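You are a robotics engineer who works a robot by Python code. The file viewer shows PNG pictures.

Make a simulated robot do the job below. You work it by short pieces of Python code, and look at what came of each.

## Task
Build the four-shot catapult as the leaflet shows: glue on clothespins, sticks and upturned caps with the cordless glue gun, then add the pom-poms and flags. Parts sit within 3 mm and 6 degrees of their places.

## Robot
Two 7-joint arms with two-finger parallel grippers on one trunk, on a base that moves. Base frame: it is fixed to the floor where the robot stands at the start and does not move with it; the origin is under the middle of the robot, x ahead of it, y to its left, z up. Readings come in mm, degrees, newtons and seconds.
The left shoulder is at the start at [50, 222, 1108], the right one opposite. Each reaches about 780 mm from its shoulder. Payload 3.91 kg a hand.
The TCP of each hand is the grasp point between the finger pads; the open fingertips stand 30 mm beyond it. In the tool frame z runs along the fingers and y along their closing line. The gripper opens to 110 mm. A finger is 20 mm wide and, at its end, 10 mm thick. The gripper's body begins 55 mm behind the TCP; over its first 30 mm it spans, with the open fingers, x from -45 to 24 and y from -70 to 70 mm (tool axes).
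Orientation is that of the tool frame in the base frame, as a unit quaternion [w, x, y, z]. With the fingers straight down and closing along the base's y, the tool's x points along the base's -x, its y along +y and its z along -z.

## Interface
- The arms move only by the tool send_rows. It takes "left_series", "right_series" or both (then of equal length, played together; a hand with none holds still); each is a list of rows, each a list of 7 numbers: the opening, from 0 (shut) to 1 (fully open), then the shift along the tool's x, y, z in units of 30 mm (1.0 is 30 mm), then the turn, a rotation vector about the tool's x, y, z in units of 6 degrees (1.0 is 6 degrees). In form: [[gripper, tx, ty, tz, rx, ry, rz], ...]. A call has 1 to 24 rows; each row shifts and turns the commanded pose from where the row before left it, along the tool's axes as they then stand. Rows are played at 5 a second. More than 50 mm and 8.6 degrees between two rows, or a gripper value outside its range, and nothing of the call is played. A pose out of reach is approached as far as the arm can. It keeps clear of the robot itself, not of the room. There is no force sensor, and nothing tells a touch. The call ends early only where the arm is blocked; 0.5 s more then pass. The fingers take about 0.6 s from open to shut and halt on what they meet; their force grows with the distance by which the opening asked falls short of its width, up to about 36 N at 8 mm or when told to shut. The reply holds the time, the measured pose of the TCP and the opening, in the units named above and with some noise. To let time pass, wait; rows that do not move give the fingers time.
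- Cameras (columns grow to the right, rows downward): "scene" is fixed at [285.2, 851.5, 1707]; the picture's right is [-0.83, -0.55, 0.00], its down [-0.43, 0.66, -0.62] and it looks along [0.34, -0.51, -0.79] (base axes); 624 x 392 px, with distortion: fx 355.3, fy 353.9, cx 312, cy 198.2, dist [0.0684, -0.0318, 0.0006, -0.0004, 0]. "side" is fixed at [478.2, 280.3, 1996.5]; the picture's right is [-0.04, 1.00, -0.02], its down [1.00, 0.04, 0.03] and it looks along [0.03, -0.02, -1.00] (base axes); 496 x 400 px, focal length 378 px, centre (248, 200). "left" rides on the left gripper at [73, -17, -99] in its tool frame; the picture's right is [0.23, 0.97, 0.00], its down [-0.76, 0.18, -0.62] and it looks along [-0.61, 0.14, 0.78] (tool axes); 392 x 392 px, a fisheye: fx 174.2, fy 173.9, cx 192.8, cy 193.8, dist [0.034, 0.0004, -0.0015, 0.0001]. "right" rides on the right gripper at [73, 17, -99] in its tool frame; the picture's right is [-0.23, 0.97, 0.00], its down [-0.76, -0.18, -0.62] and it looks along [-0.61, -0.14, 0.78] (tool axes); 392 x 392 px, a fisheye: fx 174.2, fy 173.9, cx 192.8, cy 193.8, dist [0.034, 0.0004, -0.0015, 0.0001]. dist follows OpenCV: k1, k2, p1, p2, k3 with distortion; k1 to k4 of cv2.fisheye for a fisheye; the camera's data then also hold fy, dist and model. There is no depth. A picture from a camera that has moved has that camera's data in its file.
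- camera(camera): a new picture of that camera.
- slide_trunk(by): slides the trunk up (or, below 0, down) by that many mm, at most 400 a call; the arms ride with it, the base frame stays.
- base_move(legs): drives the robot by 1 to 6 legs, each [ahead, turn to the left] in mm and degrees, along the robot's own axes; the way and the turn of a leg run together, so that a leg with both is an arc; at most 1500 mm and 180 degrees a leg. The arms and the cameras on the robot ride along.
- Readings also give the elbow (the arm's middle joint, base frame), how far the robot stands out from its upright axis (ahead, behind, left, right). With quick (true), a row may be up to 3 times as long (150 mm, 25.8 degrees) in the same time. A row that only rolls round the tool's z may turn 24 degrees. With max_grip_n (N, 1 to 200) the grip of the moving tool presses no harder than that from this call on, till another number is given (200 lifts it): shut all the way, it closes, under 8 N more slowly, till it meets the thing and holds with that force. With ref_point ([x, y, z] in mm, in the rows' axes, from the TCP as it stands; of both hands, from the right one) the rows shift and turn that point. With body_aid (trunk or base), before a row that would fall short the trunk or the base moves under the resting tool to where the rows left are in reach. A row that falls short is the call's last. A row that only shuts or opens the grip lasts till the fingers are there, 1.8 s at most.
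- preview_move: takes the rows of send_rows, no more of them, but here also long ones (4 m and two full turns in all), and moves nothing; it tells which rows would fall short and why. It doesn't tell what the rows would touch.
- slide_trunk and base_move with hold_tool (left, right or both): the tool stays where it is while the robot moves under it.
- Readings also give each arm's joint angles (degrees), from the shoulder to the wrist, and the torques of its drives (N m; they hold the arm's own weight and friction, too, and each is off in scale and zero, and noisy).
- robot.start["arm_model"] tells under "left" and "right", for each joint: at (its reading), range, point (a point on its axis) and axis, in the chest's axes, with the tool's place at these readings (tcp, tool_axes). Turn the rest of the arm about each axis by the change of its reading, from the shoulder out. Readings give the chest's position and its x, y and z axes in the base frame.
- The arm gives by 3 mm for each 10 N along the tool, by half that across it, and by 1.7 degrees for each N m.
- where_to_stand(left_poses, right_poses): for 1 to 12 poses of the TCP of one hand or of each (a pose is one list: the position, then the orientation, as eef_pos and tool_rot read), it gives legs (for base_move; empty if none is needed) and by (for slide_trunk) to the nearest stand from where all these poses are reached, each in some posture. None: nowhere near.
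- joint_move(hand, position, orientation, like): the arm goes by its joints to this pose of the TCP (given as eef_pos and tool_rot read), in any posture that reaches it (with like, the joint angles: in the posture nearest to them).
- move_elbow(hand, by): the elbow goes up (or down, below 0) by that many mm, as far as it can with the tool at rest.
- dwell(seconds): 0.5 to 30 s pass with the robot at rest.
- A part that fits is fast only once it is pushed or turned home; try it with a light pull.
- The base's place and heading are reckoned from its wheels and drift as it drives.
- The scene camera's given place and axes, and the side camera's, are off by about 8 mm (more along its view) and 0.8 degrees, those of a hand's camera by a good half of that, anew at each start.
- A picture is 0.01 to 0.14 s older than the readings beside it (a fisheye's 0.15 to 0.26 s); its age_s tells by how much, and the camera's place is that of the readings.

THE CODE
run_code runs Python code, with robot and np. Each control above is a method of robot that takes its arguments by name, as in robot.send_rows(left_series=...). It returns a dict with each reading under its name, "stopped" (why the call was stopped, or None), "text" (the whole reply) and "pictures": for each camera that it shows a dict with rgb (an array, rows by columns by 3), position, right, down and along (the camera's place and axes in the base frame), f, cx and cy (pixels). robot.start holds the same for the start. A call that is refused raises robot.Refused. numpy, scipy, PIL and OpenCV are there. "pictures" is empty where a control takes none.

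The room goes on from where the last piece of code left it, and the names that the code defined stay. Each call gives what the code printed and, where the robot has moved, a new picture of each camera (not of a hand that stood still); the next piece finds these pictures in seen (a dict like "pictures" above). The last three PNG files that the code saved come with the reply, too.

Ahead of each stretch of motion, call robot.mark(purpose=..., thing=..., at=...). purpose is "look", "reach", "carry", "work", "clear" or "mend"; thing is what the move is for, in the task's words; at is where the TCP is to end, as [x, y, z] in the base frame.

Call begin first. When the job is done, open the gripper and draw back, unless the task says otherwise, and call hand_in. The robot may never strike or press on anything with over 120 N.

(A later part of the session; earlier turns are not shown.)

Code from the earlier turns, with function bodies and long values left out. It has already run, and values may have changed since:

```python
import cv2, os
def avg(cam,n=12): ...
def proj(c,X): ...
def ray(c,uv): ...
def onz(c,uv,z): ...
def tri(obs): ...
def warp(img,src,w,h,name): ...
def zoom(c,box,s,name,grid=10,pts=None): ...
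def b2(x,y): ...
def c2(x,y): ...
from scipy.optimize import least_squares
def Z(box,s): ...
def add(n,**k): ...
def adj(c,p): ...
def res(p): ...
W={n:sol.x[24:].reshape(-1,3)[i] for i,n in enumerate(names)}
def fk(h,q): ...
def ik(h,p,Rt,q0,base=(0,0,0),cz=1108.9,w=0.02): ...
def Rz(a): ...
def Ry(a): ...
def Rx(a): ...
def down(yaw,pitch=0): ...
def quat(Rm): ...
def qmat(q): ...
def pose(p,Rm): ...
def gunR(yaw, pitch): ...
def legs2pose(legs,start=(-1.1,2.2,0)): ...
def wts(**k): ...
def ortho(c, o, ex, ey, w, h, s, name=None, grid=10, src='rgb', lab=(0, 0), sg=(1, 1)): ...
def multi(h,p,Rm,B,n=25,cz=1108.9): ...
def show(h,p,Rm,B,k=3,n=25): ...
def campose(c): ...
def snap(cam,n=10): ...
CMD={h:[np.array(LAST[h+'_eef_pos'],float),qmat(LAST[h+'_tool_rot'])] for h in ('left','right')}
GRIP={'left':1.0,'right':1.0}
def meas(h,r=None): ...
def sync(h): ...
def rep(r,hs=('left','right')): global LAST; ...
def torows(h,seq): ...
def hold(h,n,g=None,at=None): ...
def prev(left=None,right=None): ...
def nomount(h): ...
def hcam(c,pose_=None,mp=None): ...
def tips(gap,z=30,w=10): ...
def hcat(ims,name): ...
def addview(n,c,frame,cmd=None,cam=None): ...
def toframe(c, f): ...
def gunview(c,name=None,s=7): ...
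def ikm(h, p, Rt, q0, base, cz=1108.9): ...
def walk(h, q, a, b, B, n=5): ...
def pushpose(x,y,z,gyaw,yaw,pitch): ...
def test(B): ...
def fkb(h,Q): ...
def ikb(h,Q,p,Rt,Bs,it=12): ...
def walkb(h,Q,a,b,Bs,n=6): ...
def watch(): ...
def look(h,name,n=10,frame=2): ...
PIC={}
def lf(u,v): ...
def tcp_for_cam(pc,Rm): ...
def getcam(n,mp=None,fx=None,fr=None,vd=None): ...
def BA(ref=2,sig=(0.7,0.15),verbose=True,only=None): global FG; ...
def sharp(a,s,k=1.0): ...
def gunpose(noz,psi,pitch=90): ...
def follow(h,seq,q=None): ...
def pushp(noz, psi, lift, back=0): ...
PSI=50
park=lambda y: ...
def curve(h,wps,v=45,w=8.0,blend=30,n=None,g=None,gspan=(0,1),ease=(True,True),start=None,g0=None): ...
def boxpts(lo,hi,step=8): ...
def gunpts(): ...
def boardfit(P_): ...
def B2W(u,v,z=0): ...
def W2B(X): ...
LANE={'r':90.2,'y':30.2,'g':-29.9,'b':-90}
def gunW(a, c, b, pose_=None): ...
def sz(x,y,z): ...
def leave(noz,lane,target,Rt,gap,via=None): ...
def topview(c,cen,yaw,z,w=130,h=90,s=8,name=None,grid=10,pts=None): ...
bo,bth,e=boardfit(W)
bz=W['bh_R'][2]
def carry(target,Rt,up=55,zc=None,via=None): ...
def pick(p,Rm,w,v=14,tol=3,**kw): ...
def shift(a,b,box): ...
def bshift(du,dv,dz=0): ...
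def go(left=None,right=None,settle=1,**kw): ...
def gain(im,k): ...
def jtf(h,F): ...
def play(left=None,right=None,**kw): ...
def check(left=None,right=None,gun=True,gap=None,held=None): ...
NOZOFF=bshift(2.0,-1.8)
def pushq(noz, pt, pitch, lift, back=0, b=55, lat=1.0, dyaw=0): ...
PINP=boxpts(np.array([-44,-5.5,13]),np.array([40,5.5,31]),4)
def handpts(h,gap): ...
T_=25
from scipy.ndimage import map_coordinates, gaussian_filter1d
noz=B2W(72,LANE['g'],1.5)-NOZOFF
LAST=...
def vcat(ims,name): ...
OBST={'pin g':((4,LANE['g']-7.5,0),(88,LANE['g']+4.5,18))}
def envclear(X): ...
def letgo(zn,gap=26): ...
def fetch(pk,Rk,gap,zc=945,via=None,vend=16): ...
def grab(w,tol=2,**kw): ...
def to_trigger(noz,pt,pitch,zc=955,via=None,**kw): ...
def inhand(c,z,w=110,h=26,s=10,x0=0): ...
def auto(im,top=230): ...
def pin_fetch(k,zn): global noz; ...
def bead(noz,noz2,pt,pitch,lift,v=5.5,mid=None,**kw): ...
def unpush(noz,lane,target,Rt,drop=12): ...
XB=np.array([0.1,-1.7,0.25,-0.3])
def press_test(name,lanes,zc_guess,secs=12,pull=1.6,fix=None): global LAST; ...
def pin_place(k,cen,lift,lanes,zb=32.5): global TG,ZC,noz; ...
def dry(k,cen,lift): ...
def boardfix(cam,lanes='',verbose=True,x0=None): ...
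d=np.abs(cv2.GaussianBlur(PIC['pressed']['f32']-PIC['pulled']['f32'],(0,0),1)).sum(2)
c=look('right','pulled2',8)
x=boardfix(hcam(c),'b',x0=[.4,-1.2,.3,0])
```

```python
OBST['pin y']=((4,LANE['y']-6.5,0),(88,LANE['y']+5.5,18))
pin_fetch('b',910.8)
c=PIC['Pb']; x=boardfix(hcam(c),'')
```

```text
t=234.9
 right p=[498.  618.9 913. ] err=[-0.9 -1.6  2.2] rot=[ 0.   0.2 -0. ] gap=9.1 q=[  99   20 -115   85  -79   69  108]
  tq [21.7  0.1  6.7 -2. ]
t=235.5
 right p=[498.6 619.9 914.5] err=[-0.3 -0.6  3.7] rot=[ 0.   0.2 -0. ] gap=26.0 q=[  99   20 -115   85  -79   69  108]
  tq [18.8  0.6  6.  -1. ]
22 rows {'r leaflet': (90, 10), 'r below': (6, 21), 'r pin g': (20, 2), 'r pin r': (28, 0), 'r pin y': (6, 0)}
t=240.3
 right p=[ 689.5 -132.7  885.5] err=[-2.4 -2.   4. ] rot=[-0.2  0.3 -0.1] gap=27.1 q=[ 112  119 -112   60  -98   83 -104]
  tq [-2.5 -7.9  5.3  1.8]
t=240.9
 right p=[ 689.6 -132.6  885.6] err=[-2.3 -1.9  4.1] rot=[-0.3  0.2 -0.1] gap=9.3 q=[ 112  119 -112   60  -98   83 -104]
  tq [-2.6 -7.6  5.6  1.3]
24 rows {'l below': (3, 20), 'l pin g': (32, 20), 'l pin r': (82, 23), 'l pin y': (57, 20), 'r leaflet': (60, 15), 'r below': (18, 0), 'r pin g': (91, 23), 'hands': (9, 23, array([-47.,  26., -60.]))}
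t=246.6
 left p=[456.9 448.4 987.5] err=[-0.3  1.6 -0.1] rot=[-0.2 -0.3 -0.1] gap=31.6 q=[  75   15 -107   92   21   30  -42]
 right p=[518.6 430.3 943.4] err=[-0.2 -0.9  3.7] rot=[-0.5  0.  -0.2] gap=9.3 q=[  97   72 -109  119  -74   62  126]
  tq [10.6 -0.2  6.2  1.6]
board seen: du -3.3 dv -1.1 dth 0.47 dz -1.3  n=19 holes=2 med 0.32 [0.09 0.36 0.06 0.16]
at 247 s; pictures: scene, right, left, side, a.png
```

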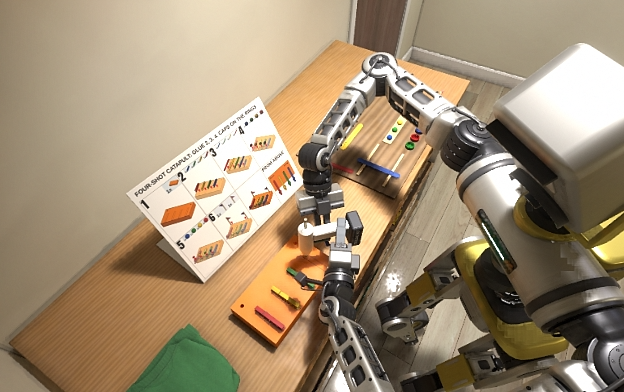

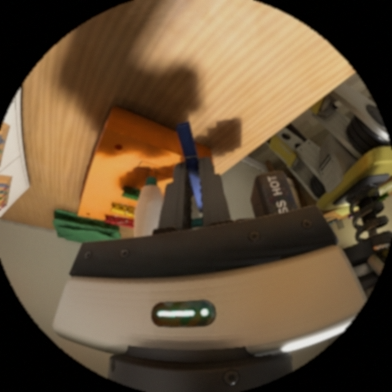

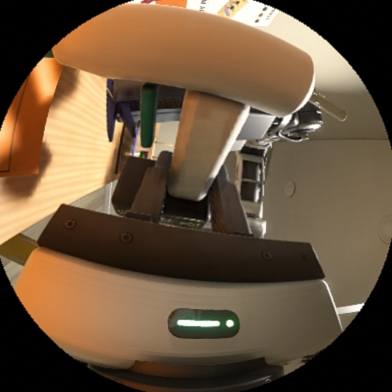

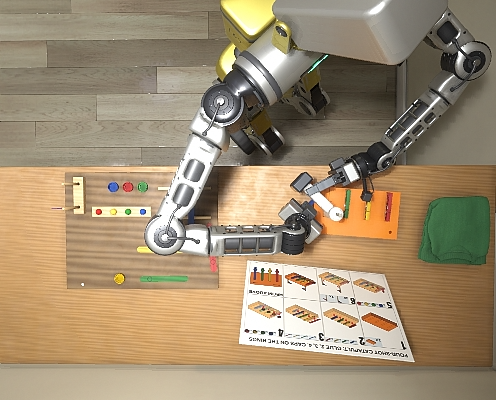

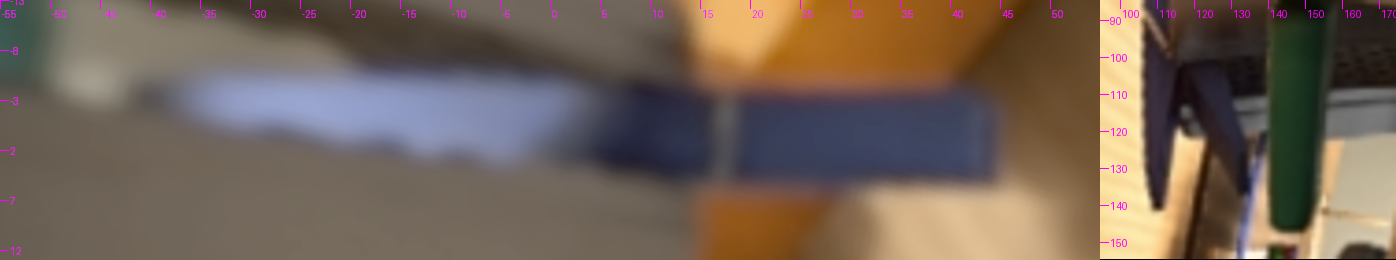

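```python
CMD['right'][0]=CMD['right'][0]+[-.4,-.6,3.3]; tail=(-41.1,0,17.4)
print(pushq(noz,tail,T_,-6)[0]-CMD['right'][0])
def press_test(name,fix,xfree,secs=12,pull=1.8):
    global LAST
    robot.mark(purpose='work',thing=name+': press on the glue',at=[float(a) for a in CMD['right'][0]])
    LAST=robot.dwell(seconds=secs); c1=look('right','pressed',8); x1=fix(c1,-4.5)
    zc=CMD['right'][0][2]-(x1[3]-xfree[3]); print('contact at',round(zc,1),'pressed',round(zc-CMD['right'][0][2],1),LAST['right_joint torques'][:3])
    if not 2<zc-CMD['right'][0][2]<8: raise RuntimeError('contact height unexpected')
    p=CMD['right'][0].copy(); p[2]=zc+pull
    robot.mark(purpose='work',thing=name+': check the bond with a light pull',at=[float(a) for a in p])
    go(right=curve('right',[(p,None)],v=2.3,ease=False),settle=2)
    c2_=look('right','pulled',8); x2=fix(c2_,1)
    rise=(p[2]-x2[3])-(c1['cmd'][0][2]-x1[3]); print('hand rose from the board by %.2f mm'%rise)
    return zc,c1,c2_
k='b'; name='blue clothespin'; cen=0.5; noz2=noz+bshift(-50,0)
sl,sr=bead(noz,noz2,tail,T_,10.5)
robot.mark(purpose='work',thing='glue gun: bead of glue for the '+name,at=[float(a) for a in sr[-1][0]])
go(left=sl,right=sr); TG=LAST['time']; cb=look('right','B'+k,6)
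im0=topview(hcam(cb),B2W(46.2+XB[0],LANE[k]+XB[1]),bth,bz+.7,110,26,5,grid=0); a=np.array(im0)[45:85,130:420].astype(float); white=(a[...,2]/(a[...,0]+1)>0.55).mean(); print('white share',round(white,2)); im0.save('a.png'); assert white>.25
zg=bz-0.3+35.4; hov=B2W(46.2-cen+XB[0],LANE[k]+XB[1]); hov[2]=zg+9; Rp_=down(bth+XB[2]-180)
sl,sr=unpush(noz2,B2W(0,LANE[k])[1],hov,Rp_); check(sl,sr,gap=9,held=PINP)
robot.mark(purpose='carry',thing=name,at=[float(a) for a in hov-[0,0,9]])
go(left=sl,right=sr,settle=2)
c=look('right','H'+k,8); x=boardfix(hcam(c),'b')
vcat([im0,auto(topview(hcam(c),B2W(46.2+x[0],LANE[k]+x[1]),bth+x[2],bz+x[3],110,30,9,grid=5))],'a.png')
```

```text
[ 1.08884597  0.0219896  -0.18850595]
t=250.1
 left p=[407.3 447.8 987.6] err=[0.1 0.2 0. ] rot=[ 0.1 -0.6 -0.1] gap=31.6 q=[  73   23 -107  104   20   26  -45]
 right p=[469.4 429.8 958.6] err=[-0.1 -1.6 -0.7] rot=[-0.5 -0.2 -0.1] gap=9.3 q=[  98   72 -108  129  -78   61  138]
  tq [11.5 -1.4  7.1  1.2]
white share 0.5
12 rows {'l below': (3, 0), 'l pin g': (32, 2), 'l pin r': (86, 0), 'l pin y': (62, 1), 'r below': (15, 11), 'r pin g': (39, 11), 'r pin y': (92, 11), 'hands': (10, 0, array([-44.,  -2.,  13.]))}
t=253.0
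 left p=[ 260.4  556.9 1098. ] err=[-1.4  0.8 -0.5] rot=[-0.1 -0.1 -0.1] gap=31.6 q=[  99   62 -118  130   12   41  -28]
 right p=[495.8 496.7 921.2] err=[-0.4 -1.9 -0.5] rot=[ 0.2 -0.1 -0.3] gap=9.3 q=[  98   44 -111  114  -91   73  116]
  tq [14.7 -0.6  6.1  0.3]
board seen: du -0.3 dv -0.5 dth 0.50 dz -1.0  n=26 holes=2 med 0.16 [0.09 0.14 0.06 0.15]
at 253 s; pictures: scene, right, left, side, a.png
```

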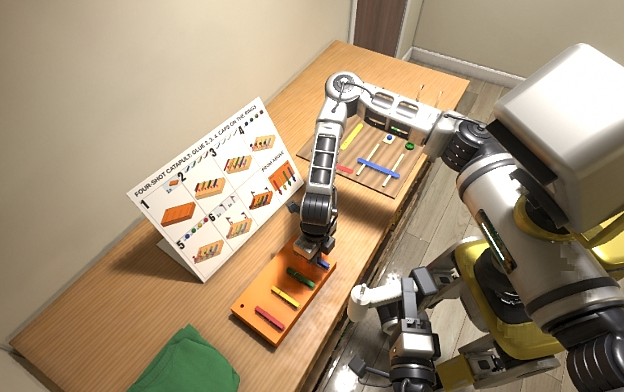

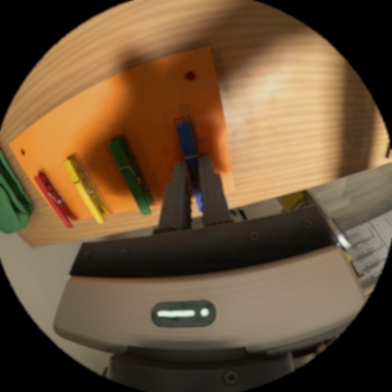

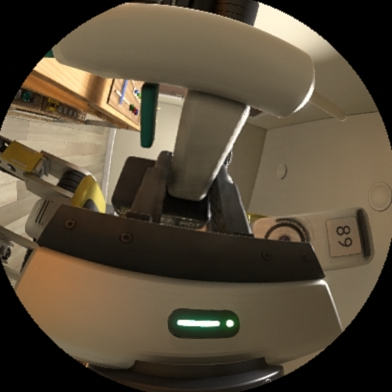

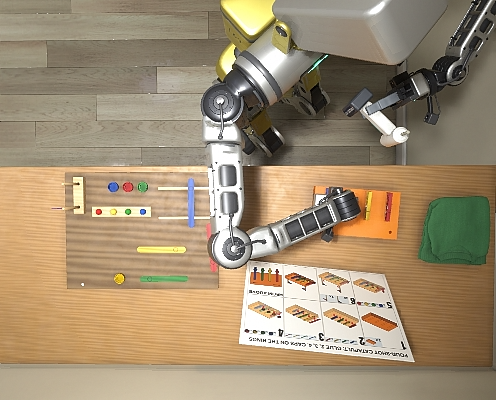

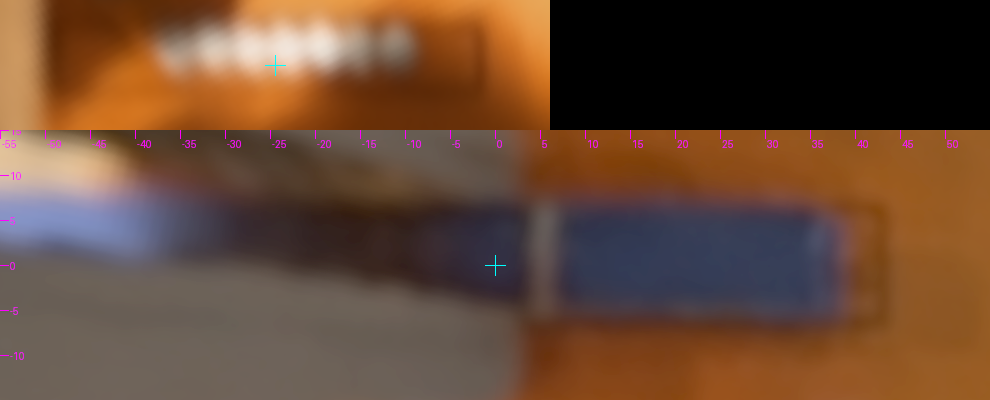

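```python
def seenB(x,u,v,z=0): a=np.radians(x[2]); return B2W(u+x[0]-a*v,v+x[1]+a*(u-46),z+x[3])
xf=x.copy(); p=seenB(x,46.2-cen-.2,LANE[k]+0.1); p[2]=zg+(x[3]+.3)-4.7
go(right=curve('right',[(p+[0,0,7],None),(p,None)],v=[4,3],blend=2)); print('glue age',LAST['time']-TG)
ZC,c1,c2_=press_test(name,lambda c,z0:boardfix(hcam(c),'b',x0=[*xf[:3],xf[3]+z0]),xf)
x=boardfix(hcam(c2_),'b',False,x0=xf)
auto(topview(hcam(c2_),seenB(x,46.2,LANE[k]),bth+x[2],bz+x[3]+12.5,110,26,9,grid=5)).save('a.png')
```

```text
t=254.5
 right p=[496.2 498.7 914.9] err=[-0.1 -1.2  7.6] rot=[ 0.2 -0.2 -0.3] gap=9.3 q=[  97   43 -112  113  -92   72  116]
  tq [ 9.3 -0.8  2.7  0.4]
glue age 4.400000000000006
board seen: du -0.9 dv -1.5 dth 0.48 dz -7.1  n=28 holes=2 med 0.10 [0.09 0.14 0.06 0.11]
contact at 913.4 pressed 6.1 [9.44, -1.09, 2.85]
t=267.8
 right p=[494.5 497.9 915.7] err=[-1.8 -2.   0.5] rot=[ 0.2 -0.2 -0.5] gap=9.3 q=[  97   43 -112  114  -92   73  117]
  tq [15.6 -0.4  6.8  1.1]
board seen: du -0.9 dv -1.5 dth 0.49 dz 0.4  n=26 holes=2 med 0.12 [0.09 0.15 0.06 0.13]
hand rose from the board by 0.40 mm
at 268 s; pictures: scene, right, side, a.png
```

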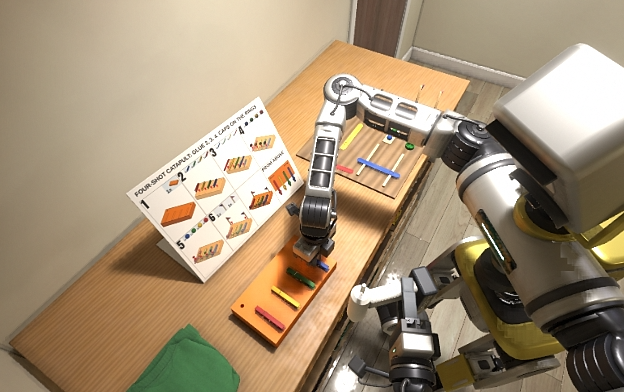

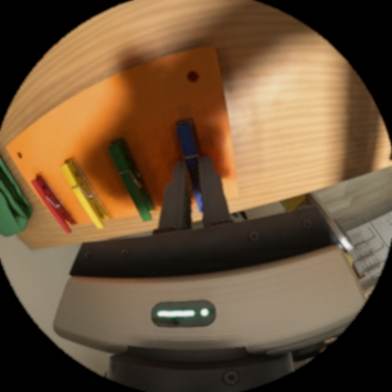

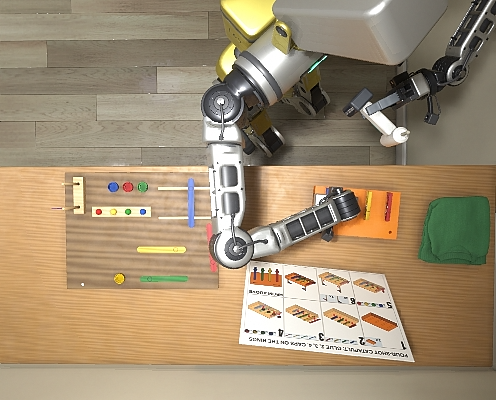

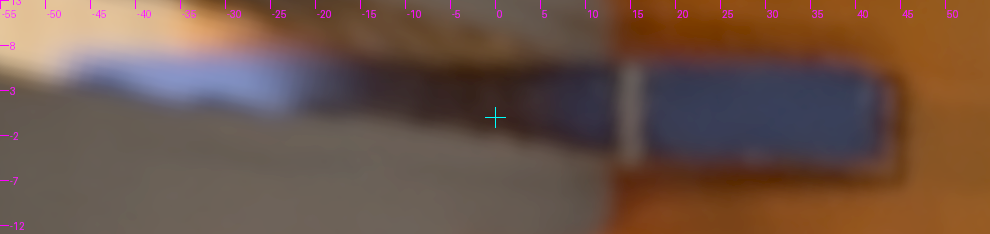

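```python
h0=c2_['cmd'][0][2]-x[3]-bz
go(right=curve('right',[(CMD['right'][0]+[0,0,1.5],None)],v=1.5,ease=False),settle=2)
c=look('right','pulled2',8); x=boardfix(hcam(c),'b',x0=x+[0,0,0,1]); print('rose',round(c['cmd'][0][2]-x[3]-bz-h0,2))
# the pins as glued, seen from above
cam=hcam(c); auto(topview(cam,seenB(x,46.2,0),bth+x[2],bz+x[3]+12.5,110,210,4,grid=10)).save('a.png')
```

```text
t=268.5
 right p=[495.6 499.5 917. ] err=[-0.7 -0.4  0.3] rot=[-0.1  0.  -0.3] gap=9.3 q=[  97   43 -112  113  -92   73  117]
  tq [18.  -0.8  7.8  0.6]
board seen: du -0.9 dv -1.5 dth 0.49 dz 1.7  n=25 holes=2 med 0.10 [0.09 0.16 0.06 0.14]
rose 0.18
at 269 s; pictures: scene, side, a.png
```

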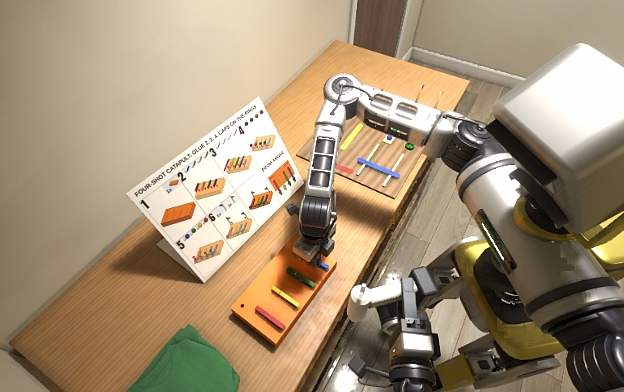

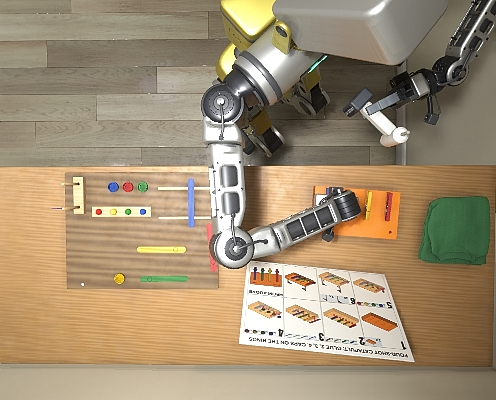

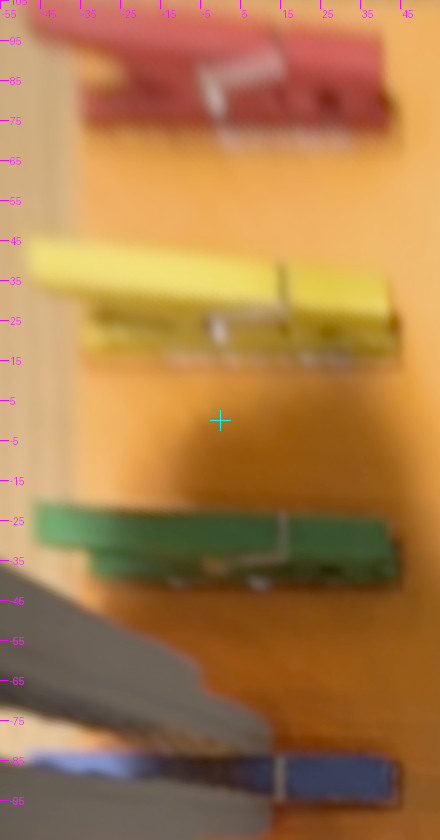

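```python
OBST['pin b']=((4,LANE['b']-6.5,0),(88,LANE['b']+5.5,19))
ST={}
for k,(a,b,z) in {'r':((1184,443),(1217,785),849.6),'y':((678,626),(1025,626),849.6),'g':((1039,831),(698,833),849.6),'b':((1059,474),(1056,126),860.5)}.items():
    A,B_=sz(*a,z),sz(*b,z); d=(A-B_)[:2]; L=np.linalg.norm(d); d/=L; cen=(A+B_)[:2]/2
    if k!='b': print(k,'ring says',(W['ring_'+k][:2]+45*d-cen).round(1)); cen=(cen+W['ring_'+k][:2]+45*d)/2
    ST[k]=[cen,np.degrees(np.arctan2(d[1],d[0]))]; print(k,cen.round(1),round(ST[k][1],1),round(L,1))
print([W[n].round(1) for n in ('rail1a','rail1b','rail2a','rail2b')])
SLOPE=4.85; ztop=lambda u:11.7+(88-u)*np.tan(np.radians(SLOPE))
GO=27   # the grip lies this far from the stick's middle, toward its plain end
STP=boxpts(np.array([-102,-9,28]),np.array([48,9,30]),5); stip=(-98,0,28); TS=8
def stpick(k,z): d=Rz(ST[k][1])[:2,0]; return np.r_[ST[k][0]+GO*d,z]
def nozpin(k,u): return B2W(u,LANE[k]+.3,ztop(u)+2.3)-NOZOFF
pk=stpick('b',885.5); s=fetch(pk,down(ST['b'][1]-180),36); print(pk); check(None,s)
sv={h:[CMD[h][0].copy(),CMD[h][1].copy()] for h in CMD}; CMD['right']=list(s[-1][:2])
sl,sr=to_trigger(nozpin('b',74),stip,TS,b=58,lat=0,zc=975); check(sl,sr,gap=18,held=STP)
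CMD['left']=list(sl[-1][:2]); CMD['right']=list(sr[-1][:2]); a,b=bead(nozpin('b',74),nozpin('b',22),stip,TS,8,b=58,lat=0); check(a,b,gap=18,held=STP); CMD.update(sv)
_=prev(left=hold('left',len(s))+sl+[sl[-1]]*(len(sr)-len(sl))+a,right=s+sr+b)
```

```text
r ring says [-1.1 -0.2]
r [657.8 164.9] -171.1 150.8
y ring says [ 0.6 -1.6]
y [673.9  11.6] -86.2 152.6
g ring says [-0.2  1.4]
g [763.9  25.5] 94.2 150.5
b [524.7  96.6] 3.7 150.1
[array([487.3,  -6.2, 857.2]), array([476.6, 154. , 857.2]), array([576.8,  -0.8, 857.2]), array([566.4, 159.5, 857.2])]
[551.64956435  98.33534172 885.5       ]
14 rows {'r below': (10, 13), 'r pin g': (42, 0), 'r pin y': (97, 0), 'r pin b': (1, 0)}
14 rows {'l below': (17, 13), 'l pin g': (38, 13), 'l pin r': (92, 13), 'l pin y': (71, 13), 'l pin b': (0, 12), 'r leaflet': (95, 8), 'r below': (23, 0), 'r pin b': (66, 13), 'hands': (12, 13, array([-102.,    9.,   28.]))}
16 rows {'l below': (17, 5), 'l pin g': (38, 4), 'l pin r': (92, 5), 'l pin y': (71, 5), 'l pin b': (0, 0), 'r below': (82, 0), 'r pin b': (68, 0), 'hands': (9, 15, array([-102.,    9.,   28.]))}
every row is in reach
at 269 s; pictures: scene, side
```

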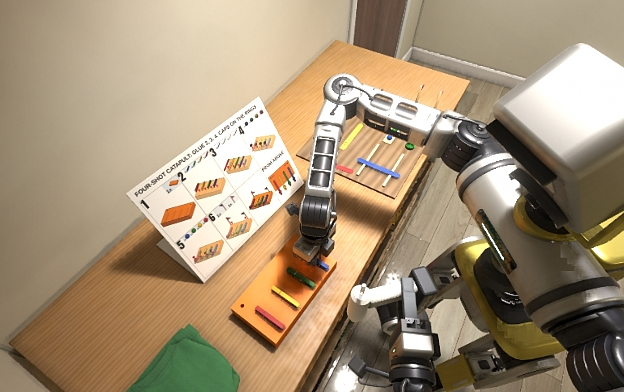

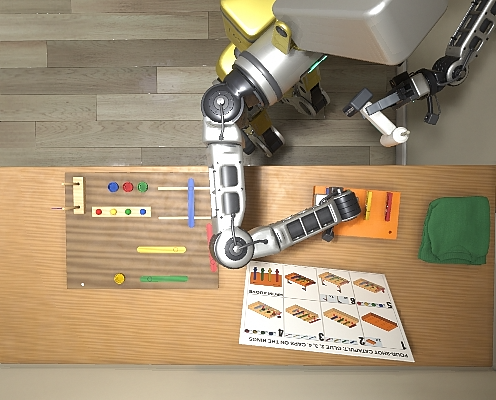

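```python
robot.mark(purpose='clear',thing='blue clothespin',at=[float(a) for a in CMD['right'][0]+[0,0,40]]); letgo(913.8)
robot.mark(purpose='reach',thing='blue stick',at=[float(a) for a in pk])
s=fetch(pk+[0,0,14],down(ST['b'][1]-180),36,zc=950); go(right=s)
c=look('right','Sb',8); cam=hcam(c)
im=topview(cam,np.r_[ST['b'][0],0],ST['b'][1],860.2,170,44,7,grid=5); auto(im).save('a.png')
```

```text
t=269.2
 right p=[495.6 498.2 914.5] err=[-0.7 -1.7  0.7] rot=[ 0.1 -0.1 -0.2] gap=9.3 q=[  97   43 -112  114  -92   73  117]
  tq [15.6 -0.   6.8  0.4]
t=269.8
 right p=[495.9 498.6 914.7] err=[-0.4 -1.3  0.9] rot=[-0.2  0.2 -0.3] gap=26.0 q=[  97   43 -111  113  -92   73  116]
  tq [14.4 -0.5  6.1  0.9]
t=273.0
 right p=[549.9  96.5 901.6] err=[-1.7 -1.8  2.1] rot=[-0.1 -0.   0. ] gap=35.2 q=[ 101  135 -112  129 -105   84   39]
  tq [-3.7 -1.1  5.2  2.4]
at 273 s; pictures: scene, right, side, a.png
```

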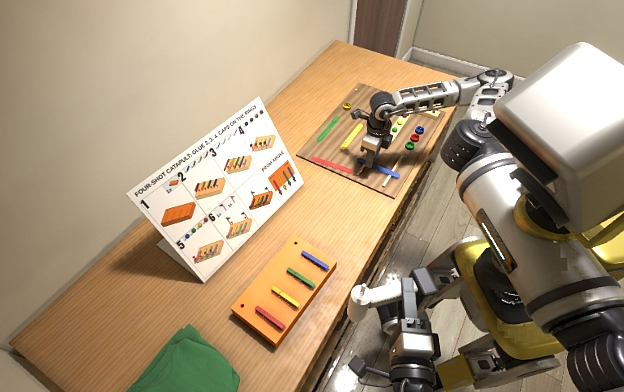

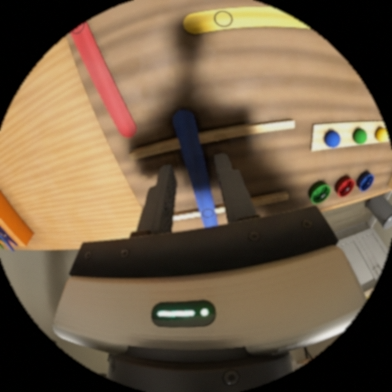

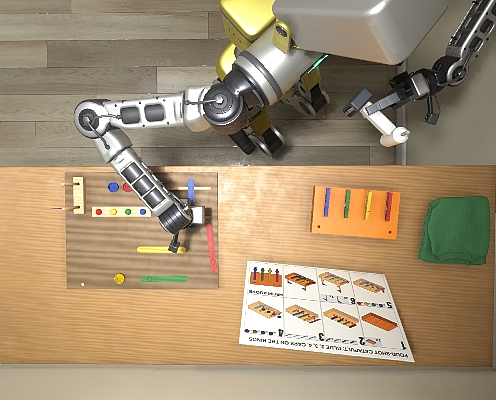

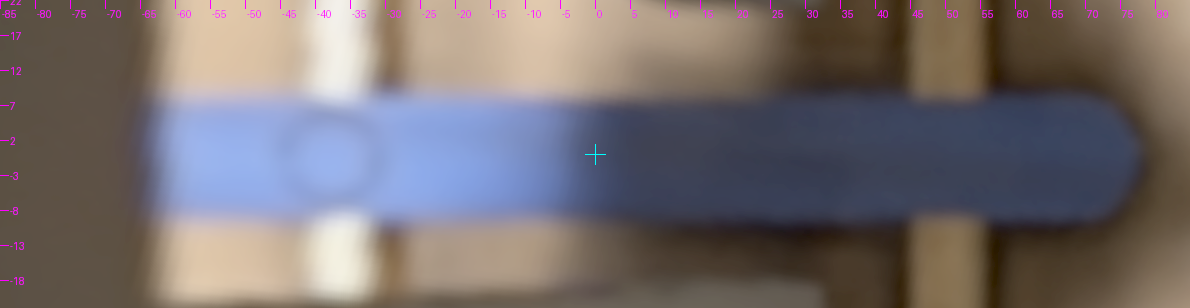

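```python
print(LAST['time'],CMD['right'][0].round(1),GRIP)
CMD['right'][0]=CMD['right'][0]+[-.3,-.6,1.2]
pk=CMD['right'][0].copy(); pk[2]=882.3; pk[:2]+=0.5*Rz(ST['b'][1])[:2,0]
robot.mark(purpose='reach',thing='blue stick',at=[float(a) for a in pk])
play(right=curve('right',[(pk,None)],v=10)); grab(17.5,2)
go(right=hold('right',1),settle=0)
c=look('right','Sb2',8)
auto(inhand(c,25.5,170,36,7,x0=-25)).save('a.png')
```

```text
273.0 [551.6  98.3 899.5] {'left': 0, 'right': np.float64(0.32727272727272727)}
t=274.0
 right p=[550.7  97.5 883.3] err=[-1.1 -0.3  1. ] rot=[-0.1 -0.  -0.1] gap=35.2 q=[ 101  134 -116  128 -107   81   40]
  tq [-3.6 -2.8  5.1  2.4]
t=274.6
 right p=[550.8  97.5 883.1] err=[-1.  -0.3  0.8] rot=[-0.1 -0.  -0.1] gap=16.6 q=[ 101  134 -116  128 -107   81   40]
  tq [-3.1 -2.3  5.5  2.7]
t=274.9
 right p=[550.9  97.6 883.1] err=[-0.9 -0.2  0.8] rot=[-0.1 -0.  -0.1] gap=16.6 q=[ 101  134 -116  128 -107   81   40]
  tq [-3.5 -2.1  5.8  2.4]
at 275 s; pictures: scene, right, side, a.png
```

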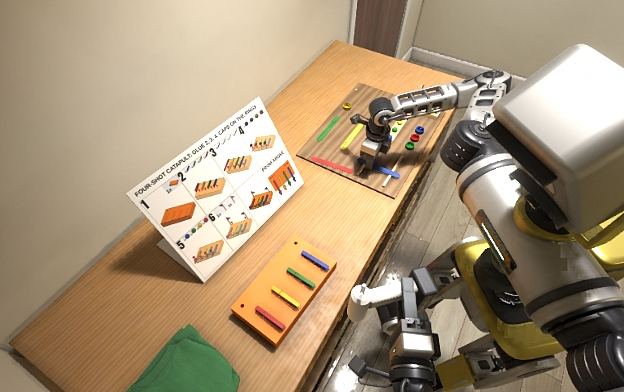

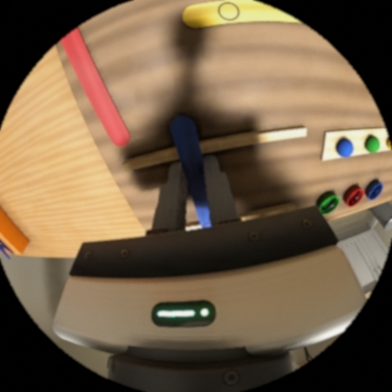

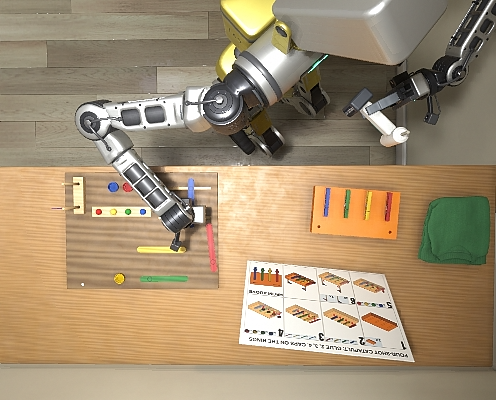

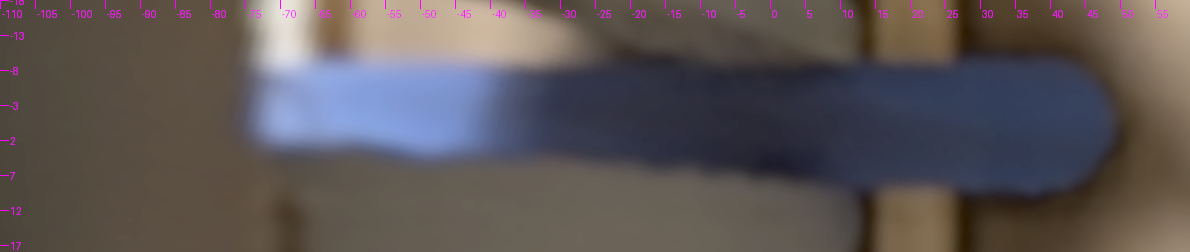

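```python
def stick_to_trigger(k,end,ztop_h,via=None):
    global noz,stip,STP
    stip=(end-146,0,ztop_h); STP=boxpts(np.array([end-150,-9,ztop_h]),np.array([end,9,ztop_h+2]),5); noz=nozpin(k,74)
    sl,sr=to_trigger(noz,stip,TS,b=58,lat=0,zc=960,via=via); check(sl,sr,gap=17,held=STP)
    robot.mark(purpose='carry',thing=NAME[k]+' stick to the glue gun trigger',at=[float(a) for a in sr[-1][0]])
    go(left=sl,right=sr)
    c=look('right','S3'+k,8); cl=look('left','SL'+k,6)
    tw=CMD['right'][0]+CMD['right'][1]@np.array(stip)
    hcat([auto(inhand(c,ztop_h,130,30,6,x0=-10)),zoom(cl,(95,75,175,165),4.5,None,pts=proj(hcam(cl),[tw,tw+[0,0,6]]))],'a.png')
NAME={'r':'red','y':'yellow','g':'green','b':'blue'}
stick_to_trigger('b',49.3,25.5)
```

```text
14 rows {'l below': (17, 13), 'l pin g': (38, 13), 'l pin r': (92, 13), 'l pin y': (71, 13), 'l pin b': (0, 12), 'r leaflet': (94, 8), 'r below': (19, 0), 'r pin b': (66, 13), 'hands': (12, 13, array([-101.,    9.,   26.]))}
t=278.0
 left p=[ 458.2  447.4 1000.1] err=[-1.   0.4 -1.2] rot=[-0.1 -0.3 -0.1] gap=31.6 q=[  76   15 -106   94   21   29  -40]
 right p=[562.6 391.4 969.3] err=[ 0.4 -1.4 -0.6] rot=[-0.3 -0.2 -0.2] gap=16.6 q=[ 102   74 -106  120  -84   79  131]
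  tq [10.6 -1.7  6.8  0.8]
at 278 s; pictures: scene, right, left, side, a.png
```

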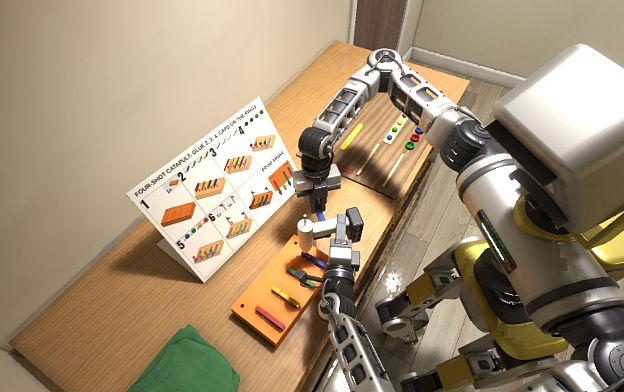

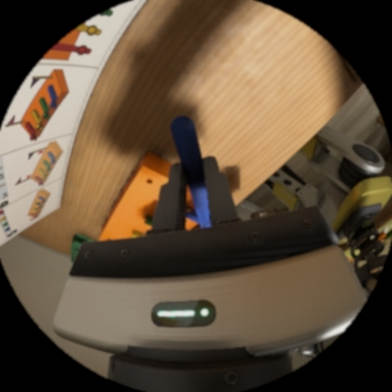

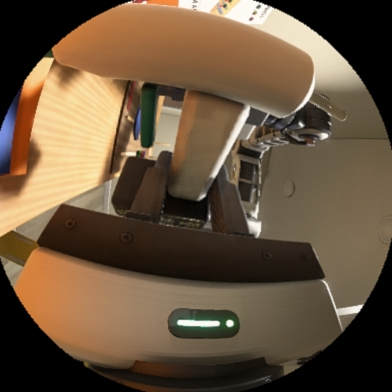

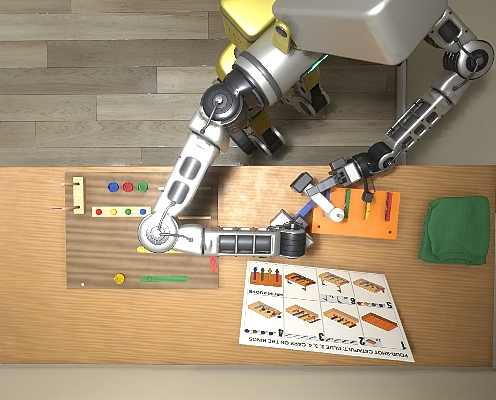

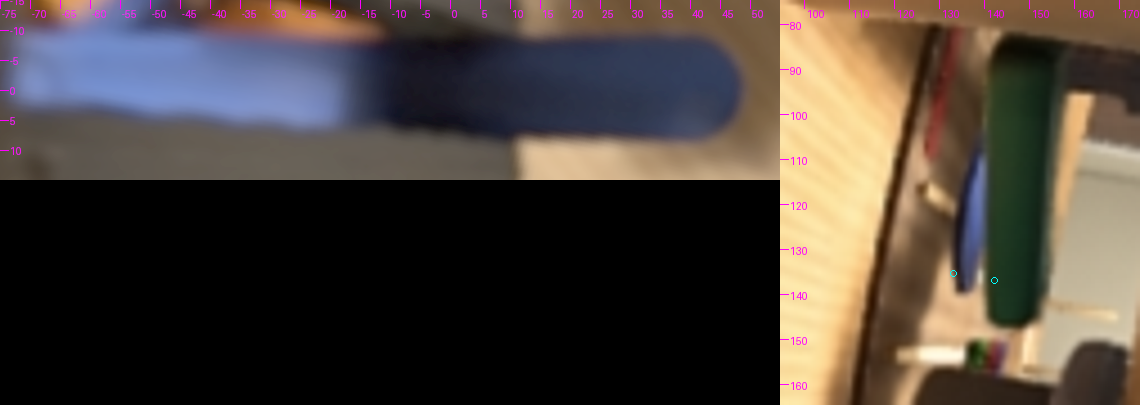

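```python
def trig(c):
    a=c['f32'][131:141,132:172]; m=((a[...,1]>1.25*a[...,0])&(a[...,1]>a[...,2])).astype(float); return 132+(m.sum(0)*np.arange(40)).sum()/max(m.sum(),1)
print([round(trig(PIC[n]),1) for n in ('L13','L14','L16','L17','SLb')])
def stick_bead(k,lift):
    global TG,noz2
    noz2=nozpin(k,22); kw=dict(b=58,lat=0)
    robot.mark(purpose='work',thing='glue gun: bead of glue on the '+NAME[k]+' clothespin',at=[float(a) for a in pushq(noz2,stip,TS,lift,**kw)[0]])
    go(right=curve('right',[pushq(noz,stip,TS,lift,**kw)],v=5))
    t=trig(look('left','tl',3)); print('trigger at',round(t,1))
    if t<155.5: raise RuntimeError('trigger not pressed far enough')
    go(left=curve('left',[gunpose(noz2,PSI)],v=5.5),right=curve('right',[pushq(noz2,stip,TS,lift,**kw)],v=5.5),settle=0); TG=LAST['time']
    print('trigger at',round(trig(look('left','tl',3)),1))
def stick_pose(x,k,end,zb,dz=0,du=0,dv=0):
    Rm=down(bth+x[2]-180,SLOPE); return seenB(x,88.3+du,LANE[k]+dv,ztop(88.3)+dz)-Rm@np.array([end,0,zb]),Rm
def stick_hover(k,end,zb,x0):
    hov,Rp_=stick_pose(x0,k,end,zb,dz=10,dv=.3)
    p,Rm=CMD['right']; lat=Rz(PSI)[:,1]
    sr=curve('right',[(p-3*lat+[0,0,-11],None),(p-20*lat+[0,0,-11],None)],v=[8,12],blend=4,ease=(True,False))
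    sl=hold('left',2)+curve('left',[gunpose(noz2+[-12,14,28],PSI),gunpose(noz2+[-80,70,70],PSI),park(B2W(0,LANE[k])[1])],v=[18,40,40])
    sr+=hold('right',1,at=sr[-1][:2])
    sr+=curve('right',[(hov+[10,-35,34],Rp_),(hov+[0,0,18],None),(hov,None)],v=[22,18,11],w=8.3,start=sr[-1],blend=14)
    check(sl,sr,gap=17,held=STP)
    robot.mark(purpose='carry',thing=NAME[k]+' stick',at=[float(a) for a in hov-[0,0,10]])
    return sl,sr
stick_bead('b',5)
XS=np.array([-.4,-1.0,.4,-.5]); sl,sr=stick_hover('b',48.6,27.5,XS)
SC9=snap('scene',4); zoom(SC9,(290,240,335,285),9,'a.png')
```

```text
[np.float64(146.7), np.float64(157.8), np.float64(159.5), np.float64(160.8), np.float64(147.0)]
t=279.2
 right p=[562.2 392.  980.1] err=[-0.  -0.8 -0.8] rot=[-0.5 -0.3 -0.1] gap=16.6 q=[ 103   74 -105  120  -82   81  132]
  tq [12.2 -1.1  6.6  0.6]
trigger at 154.4
Traceback (most recent call last):
  File "code89", line 26, in <module>
    stick_bead('b',5)
    ~~~~~~~~~~^^^^^^^
  File "code89", line 11, in stick_bead
    if t<155.5: raise RuntimeError('trigger not pressed far enough')
                ^^^^^^^^^^^^^^^^^^^^^^^^^^^^^^^^^^^^^^^^^^^^^^^^^^^^
RuntimeError: trigger not pressed far enough
at 279 s; pictures: scene, right, side
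```

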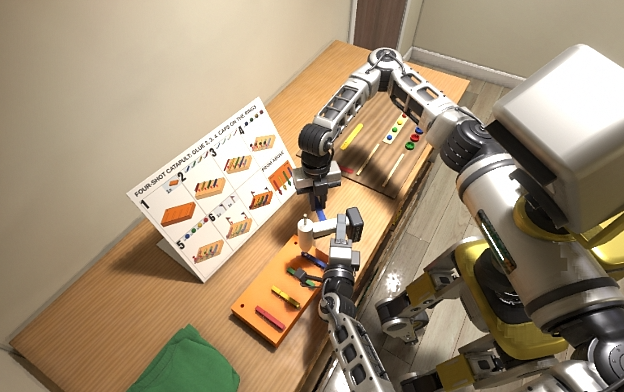

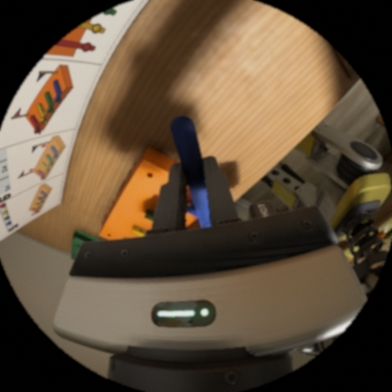

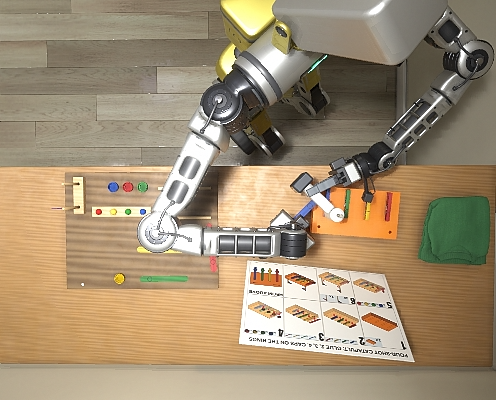

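```python
cl=look('left','tl',6); print(trig(cl))
zoom(cl,(95,75,195,175),7,'a.png')
```

```text
154.348623853211
at 279 s; pictures: a.png
```

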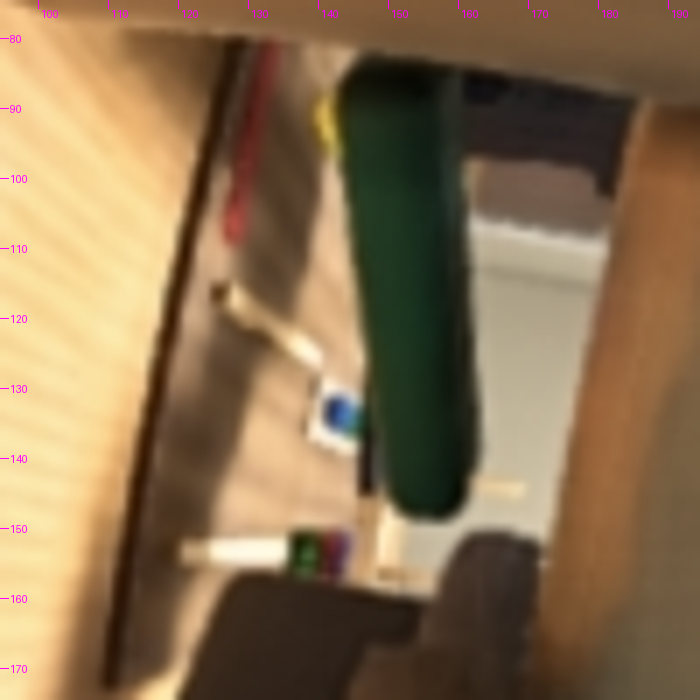

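```python
stick_bead('b',8)
XS=np.array([-.4,-1.0,.4,-.5])
sl,sr=stick_hover('b',48.6,27.5,XS)
cs=snap('scene',6); 
uv=proj(getcam(cs) if False else cs,[B2W(48,-90,15)])[0]; print(uv)
x0,y0=int(uv[0]),int(uv[1])
zoom(cs,(x0-45,y0-40,x0+45,y0+40),9,'a.png')
zoom(PIC['tl'],(60,75,195,215),6,'b.png')
```

```text
t=279.9
 right p=[562.4 392.4 981.7] err=[ 0.2 -0.4 -2.2] rot=[-0.5 -0.4 -0.1] gap=16.6 q=[ 103   74 -105  120  -82   81  132]
  tq [12.  -2.9  7.1  0. ]
trigger at 158.9
t=282.4
 left p=[ 406.2  449.7 1005. ] err=[-1.   1.8 -0.7] rot=[-0.1 -0.4 -0.1] gap=31.6 q=[  75   24 -106  106   20   24  -43]
 right p=[509.3 391.9 986.8] err=[-0.9 -1.7 -1.5] rot=[-0.4 -0.4 -0.1] gap=16.6 q=[ 104   73 -104  130  -83   81  142]
  tq [10.8 -1.1  6.5 -0. ]
trigger at 159.0
15 rows {'l below': (21, 0), 'l pin g': (41, 1), 'l pin r': (99, 0), 'l pin y': (79, 1), 'l pin b': (1, 1), 'r below': (23, 14), 'r pin g': (34, 14), 'r pin y': (93, 14), 'r pin b': (2, 14), 'hands': (9, 0, array([-101.,    9.,   28.]))}
[318.12300132 268.79684298]
at 282 s; pictures: scene, right, left, side, a.png, b.png
```

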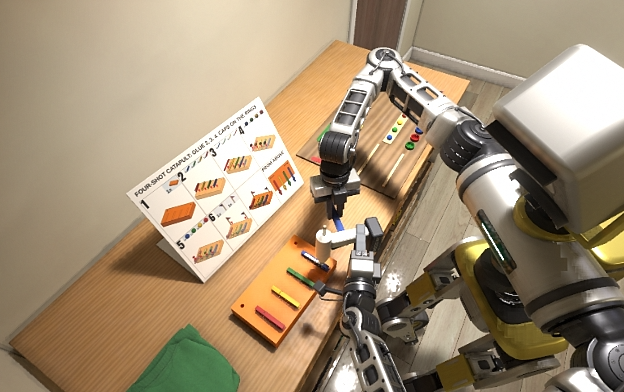

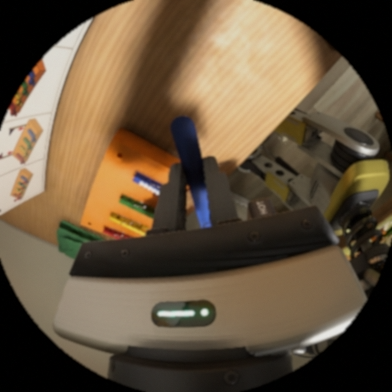

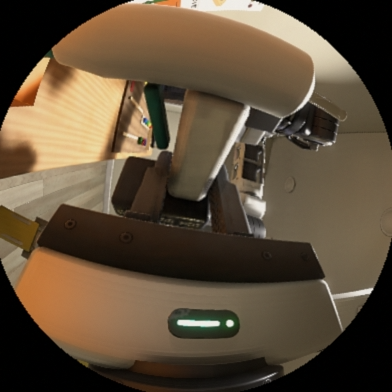

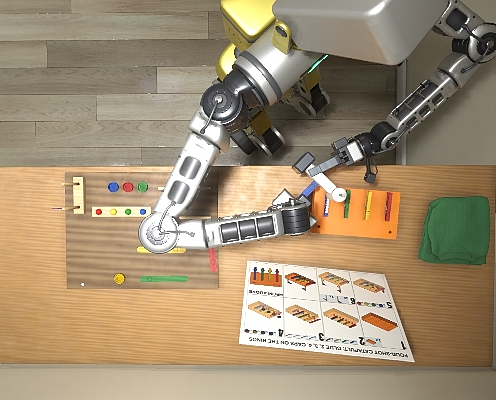

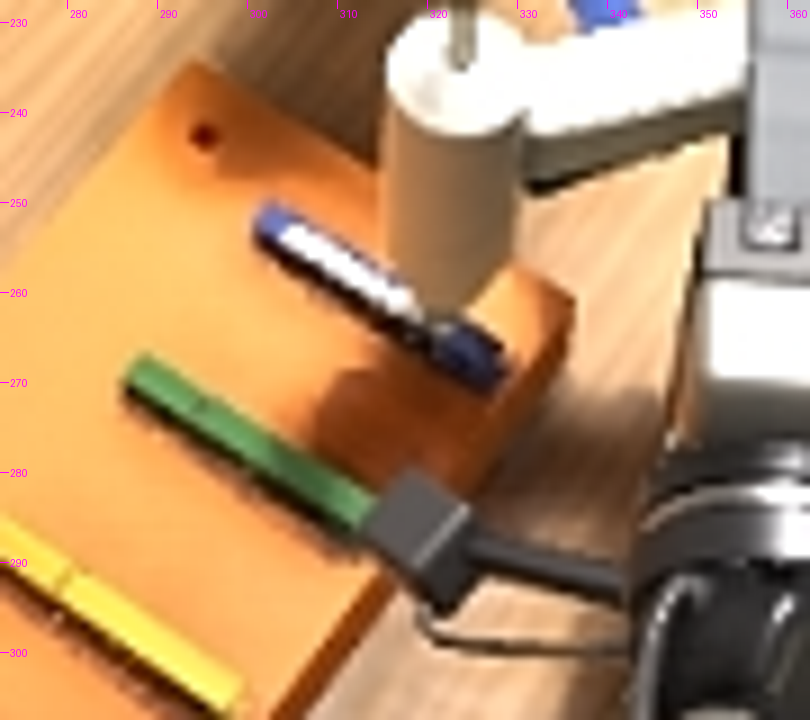

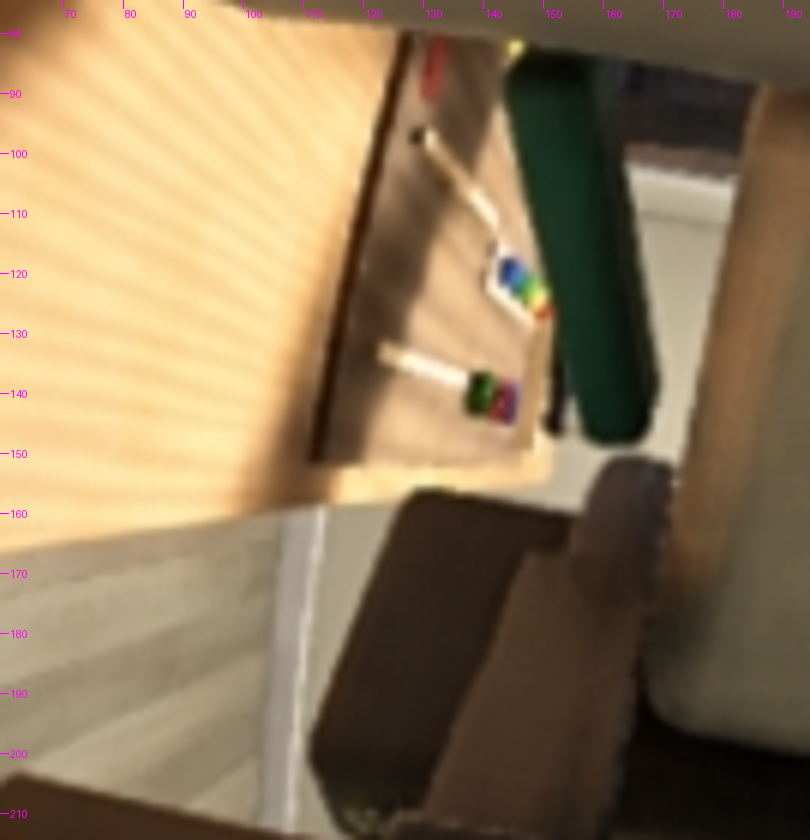

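```python
go(left=sl,right=sr,settle=1)
c=look('right','Hb',8); x=boardfix(hcam(c),x0=XS)
im1=auto(inhand(c,25.5,130,30,6,x0=-10)); im0=auto(inhand(PIC['S3b'],25.5,130,30,6,x0=-10))
vcat([im0,im1],'a.png')
topview(hcam(c),B2W(60,-80),bth,bz+12,170,110,6,'b.png')
```

```text
t=285.8
 left p=[ 262.4  558.1 1096. ] err=[ 0.6  2.  -2.5] rot=[-0.1 -0.1 -0.1] gap=31.6 q=[ 101   62 -119  130   14   41  -29]
 right p=[491.  498.2 929.7] err=[-1.8 -1.4 -0.6] rot=[-0.1  0.1 -0.1] gap=16.6 q=[  95   46 -106  112  -87   75  112]
  tq [15.   0.8  6.   1. ]
board seen: du -0.2 dv -1.8 dth 0.53 dz -0.2  n=22 holes=2 med 0.22 [0.09 0.17 0.06 0.16]
at 286 s; pictures: scene, right, left, side, a.png, b.png
```

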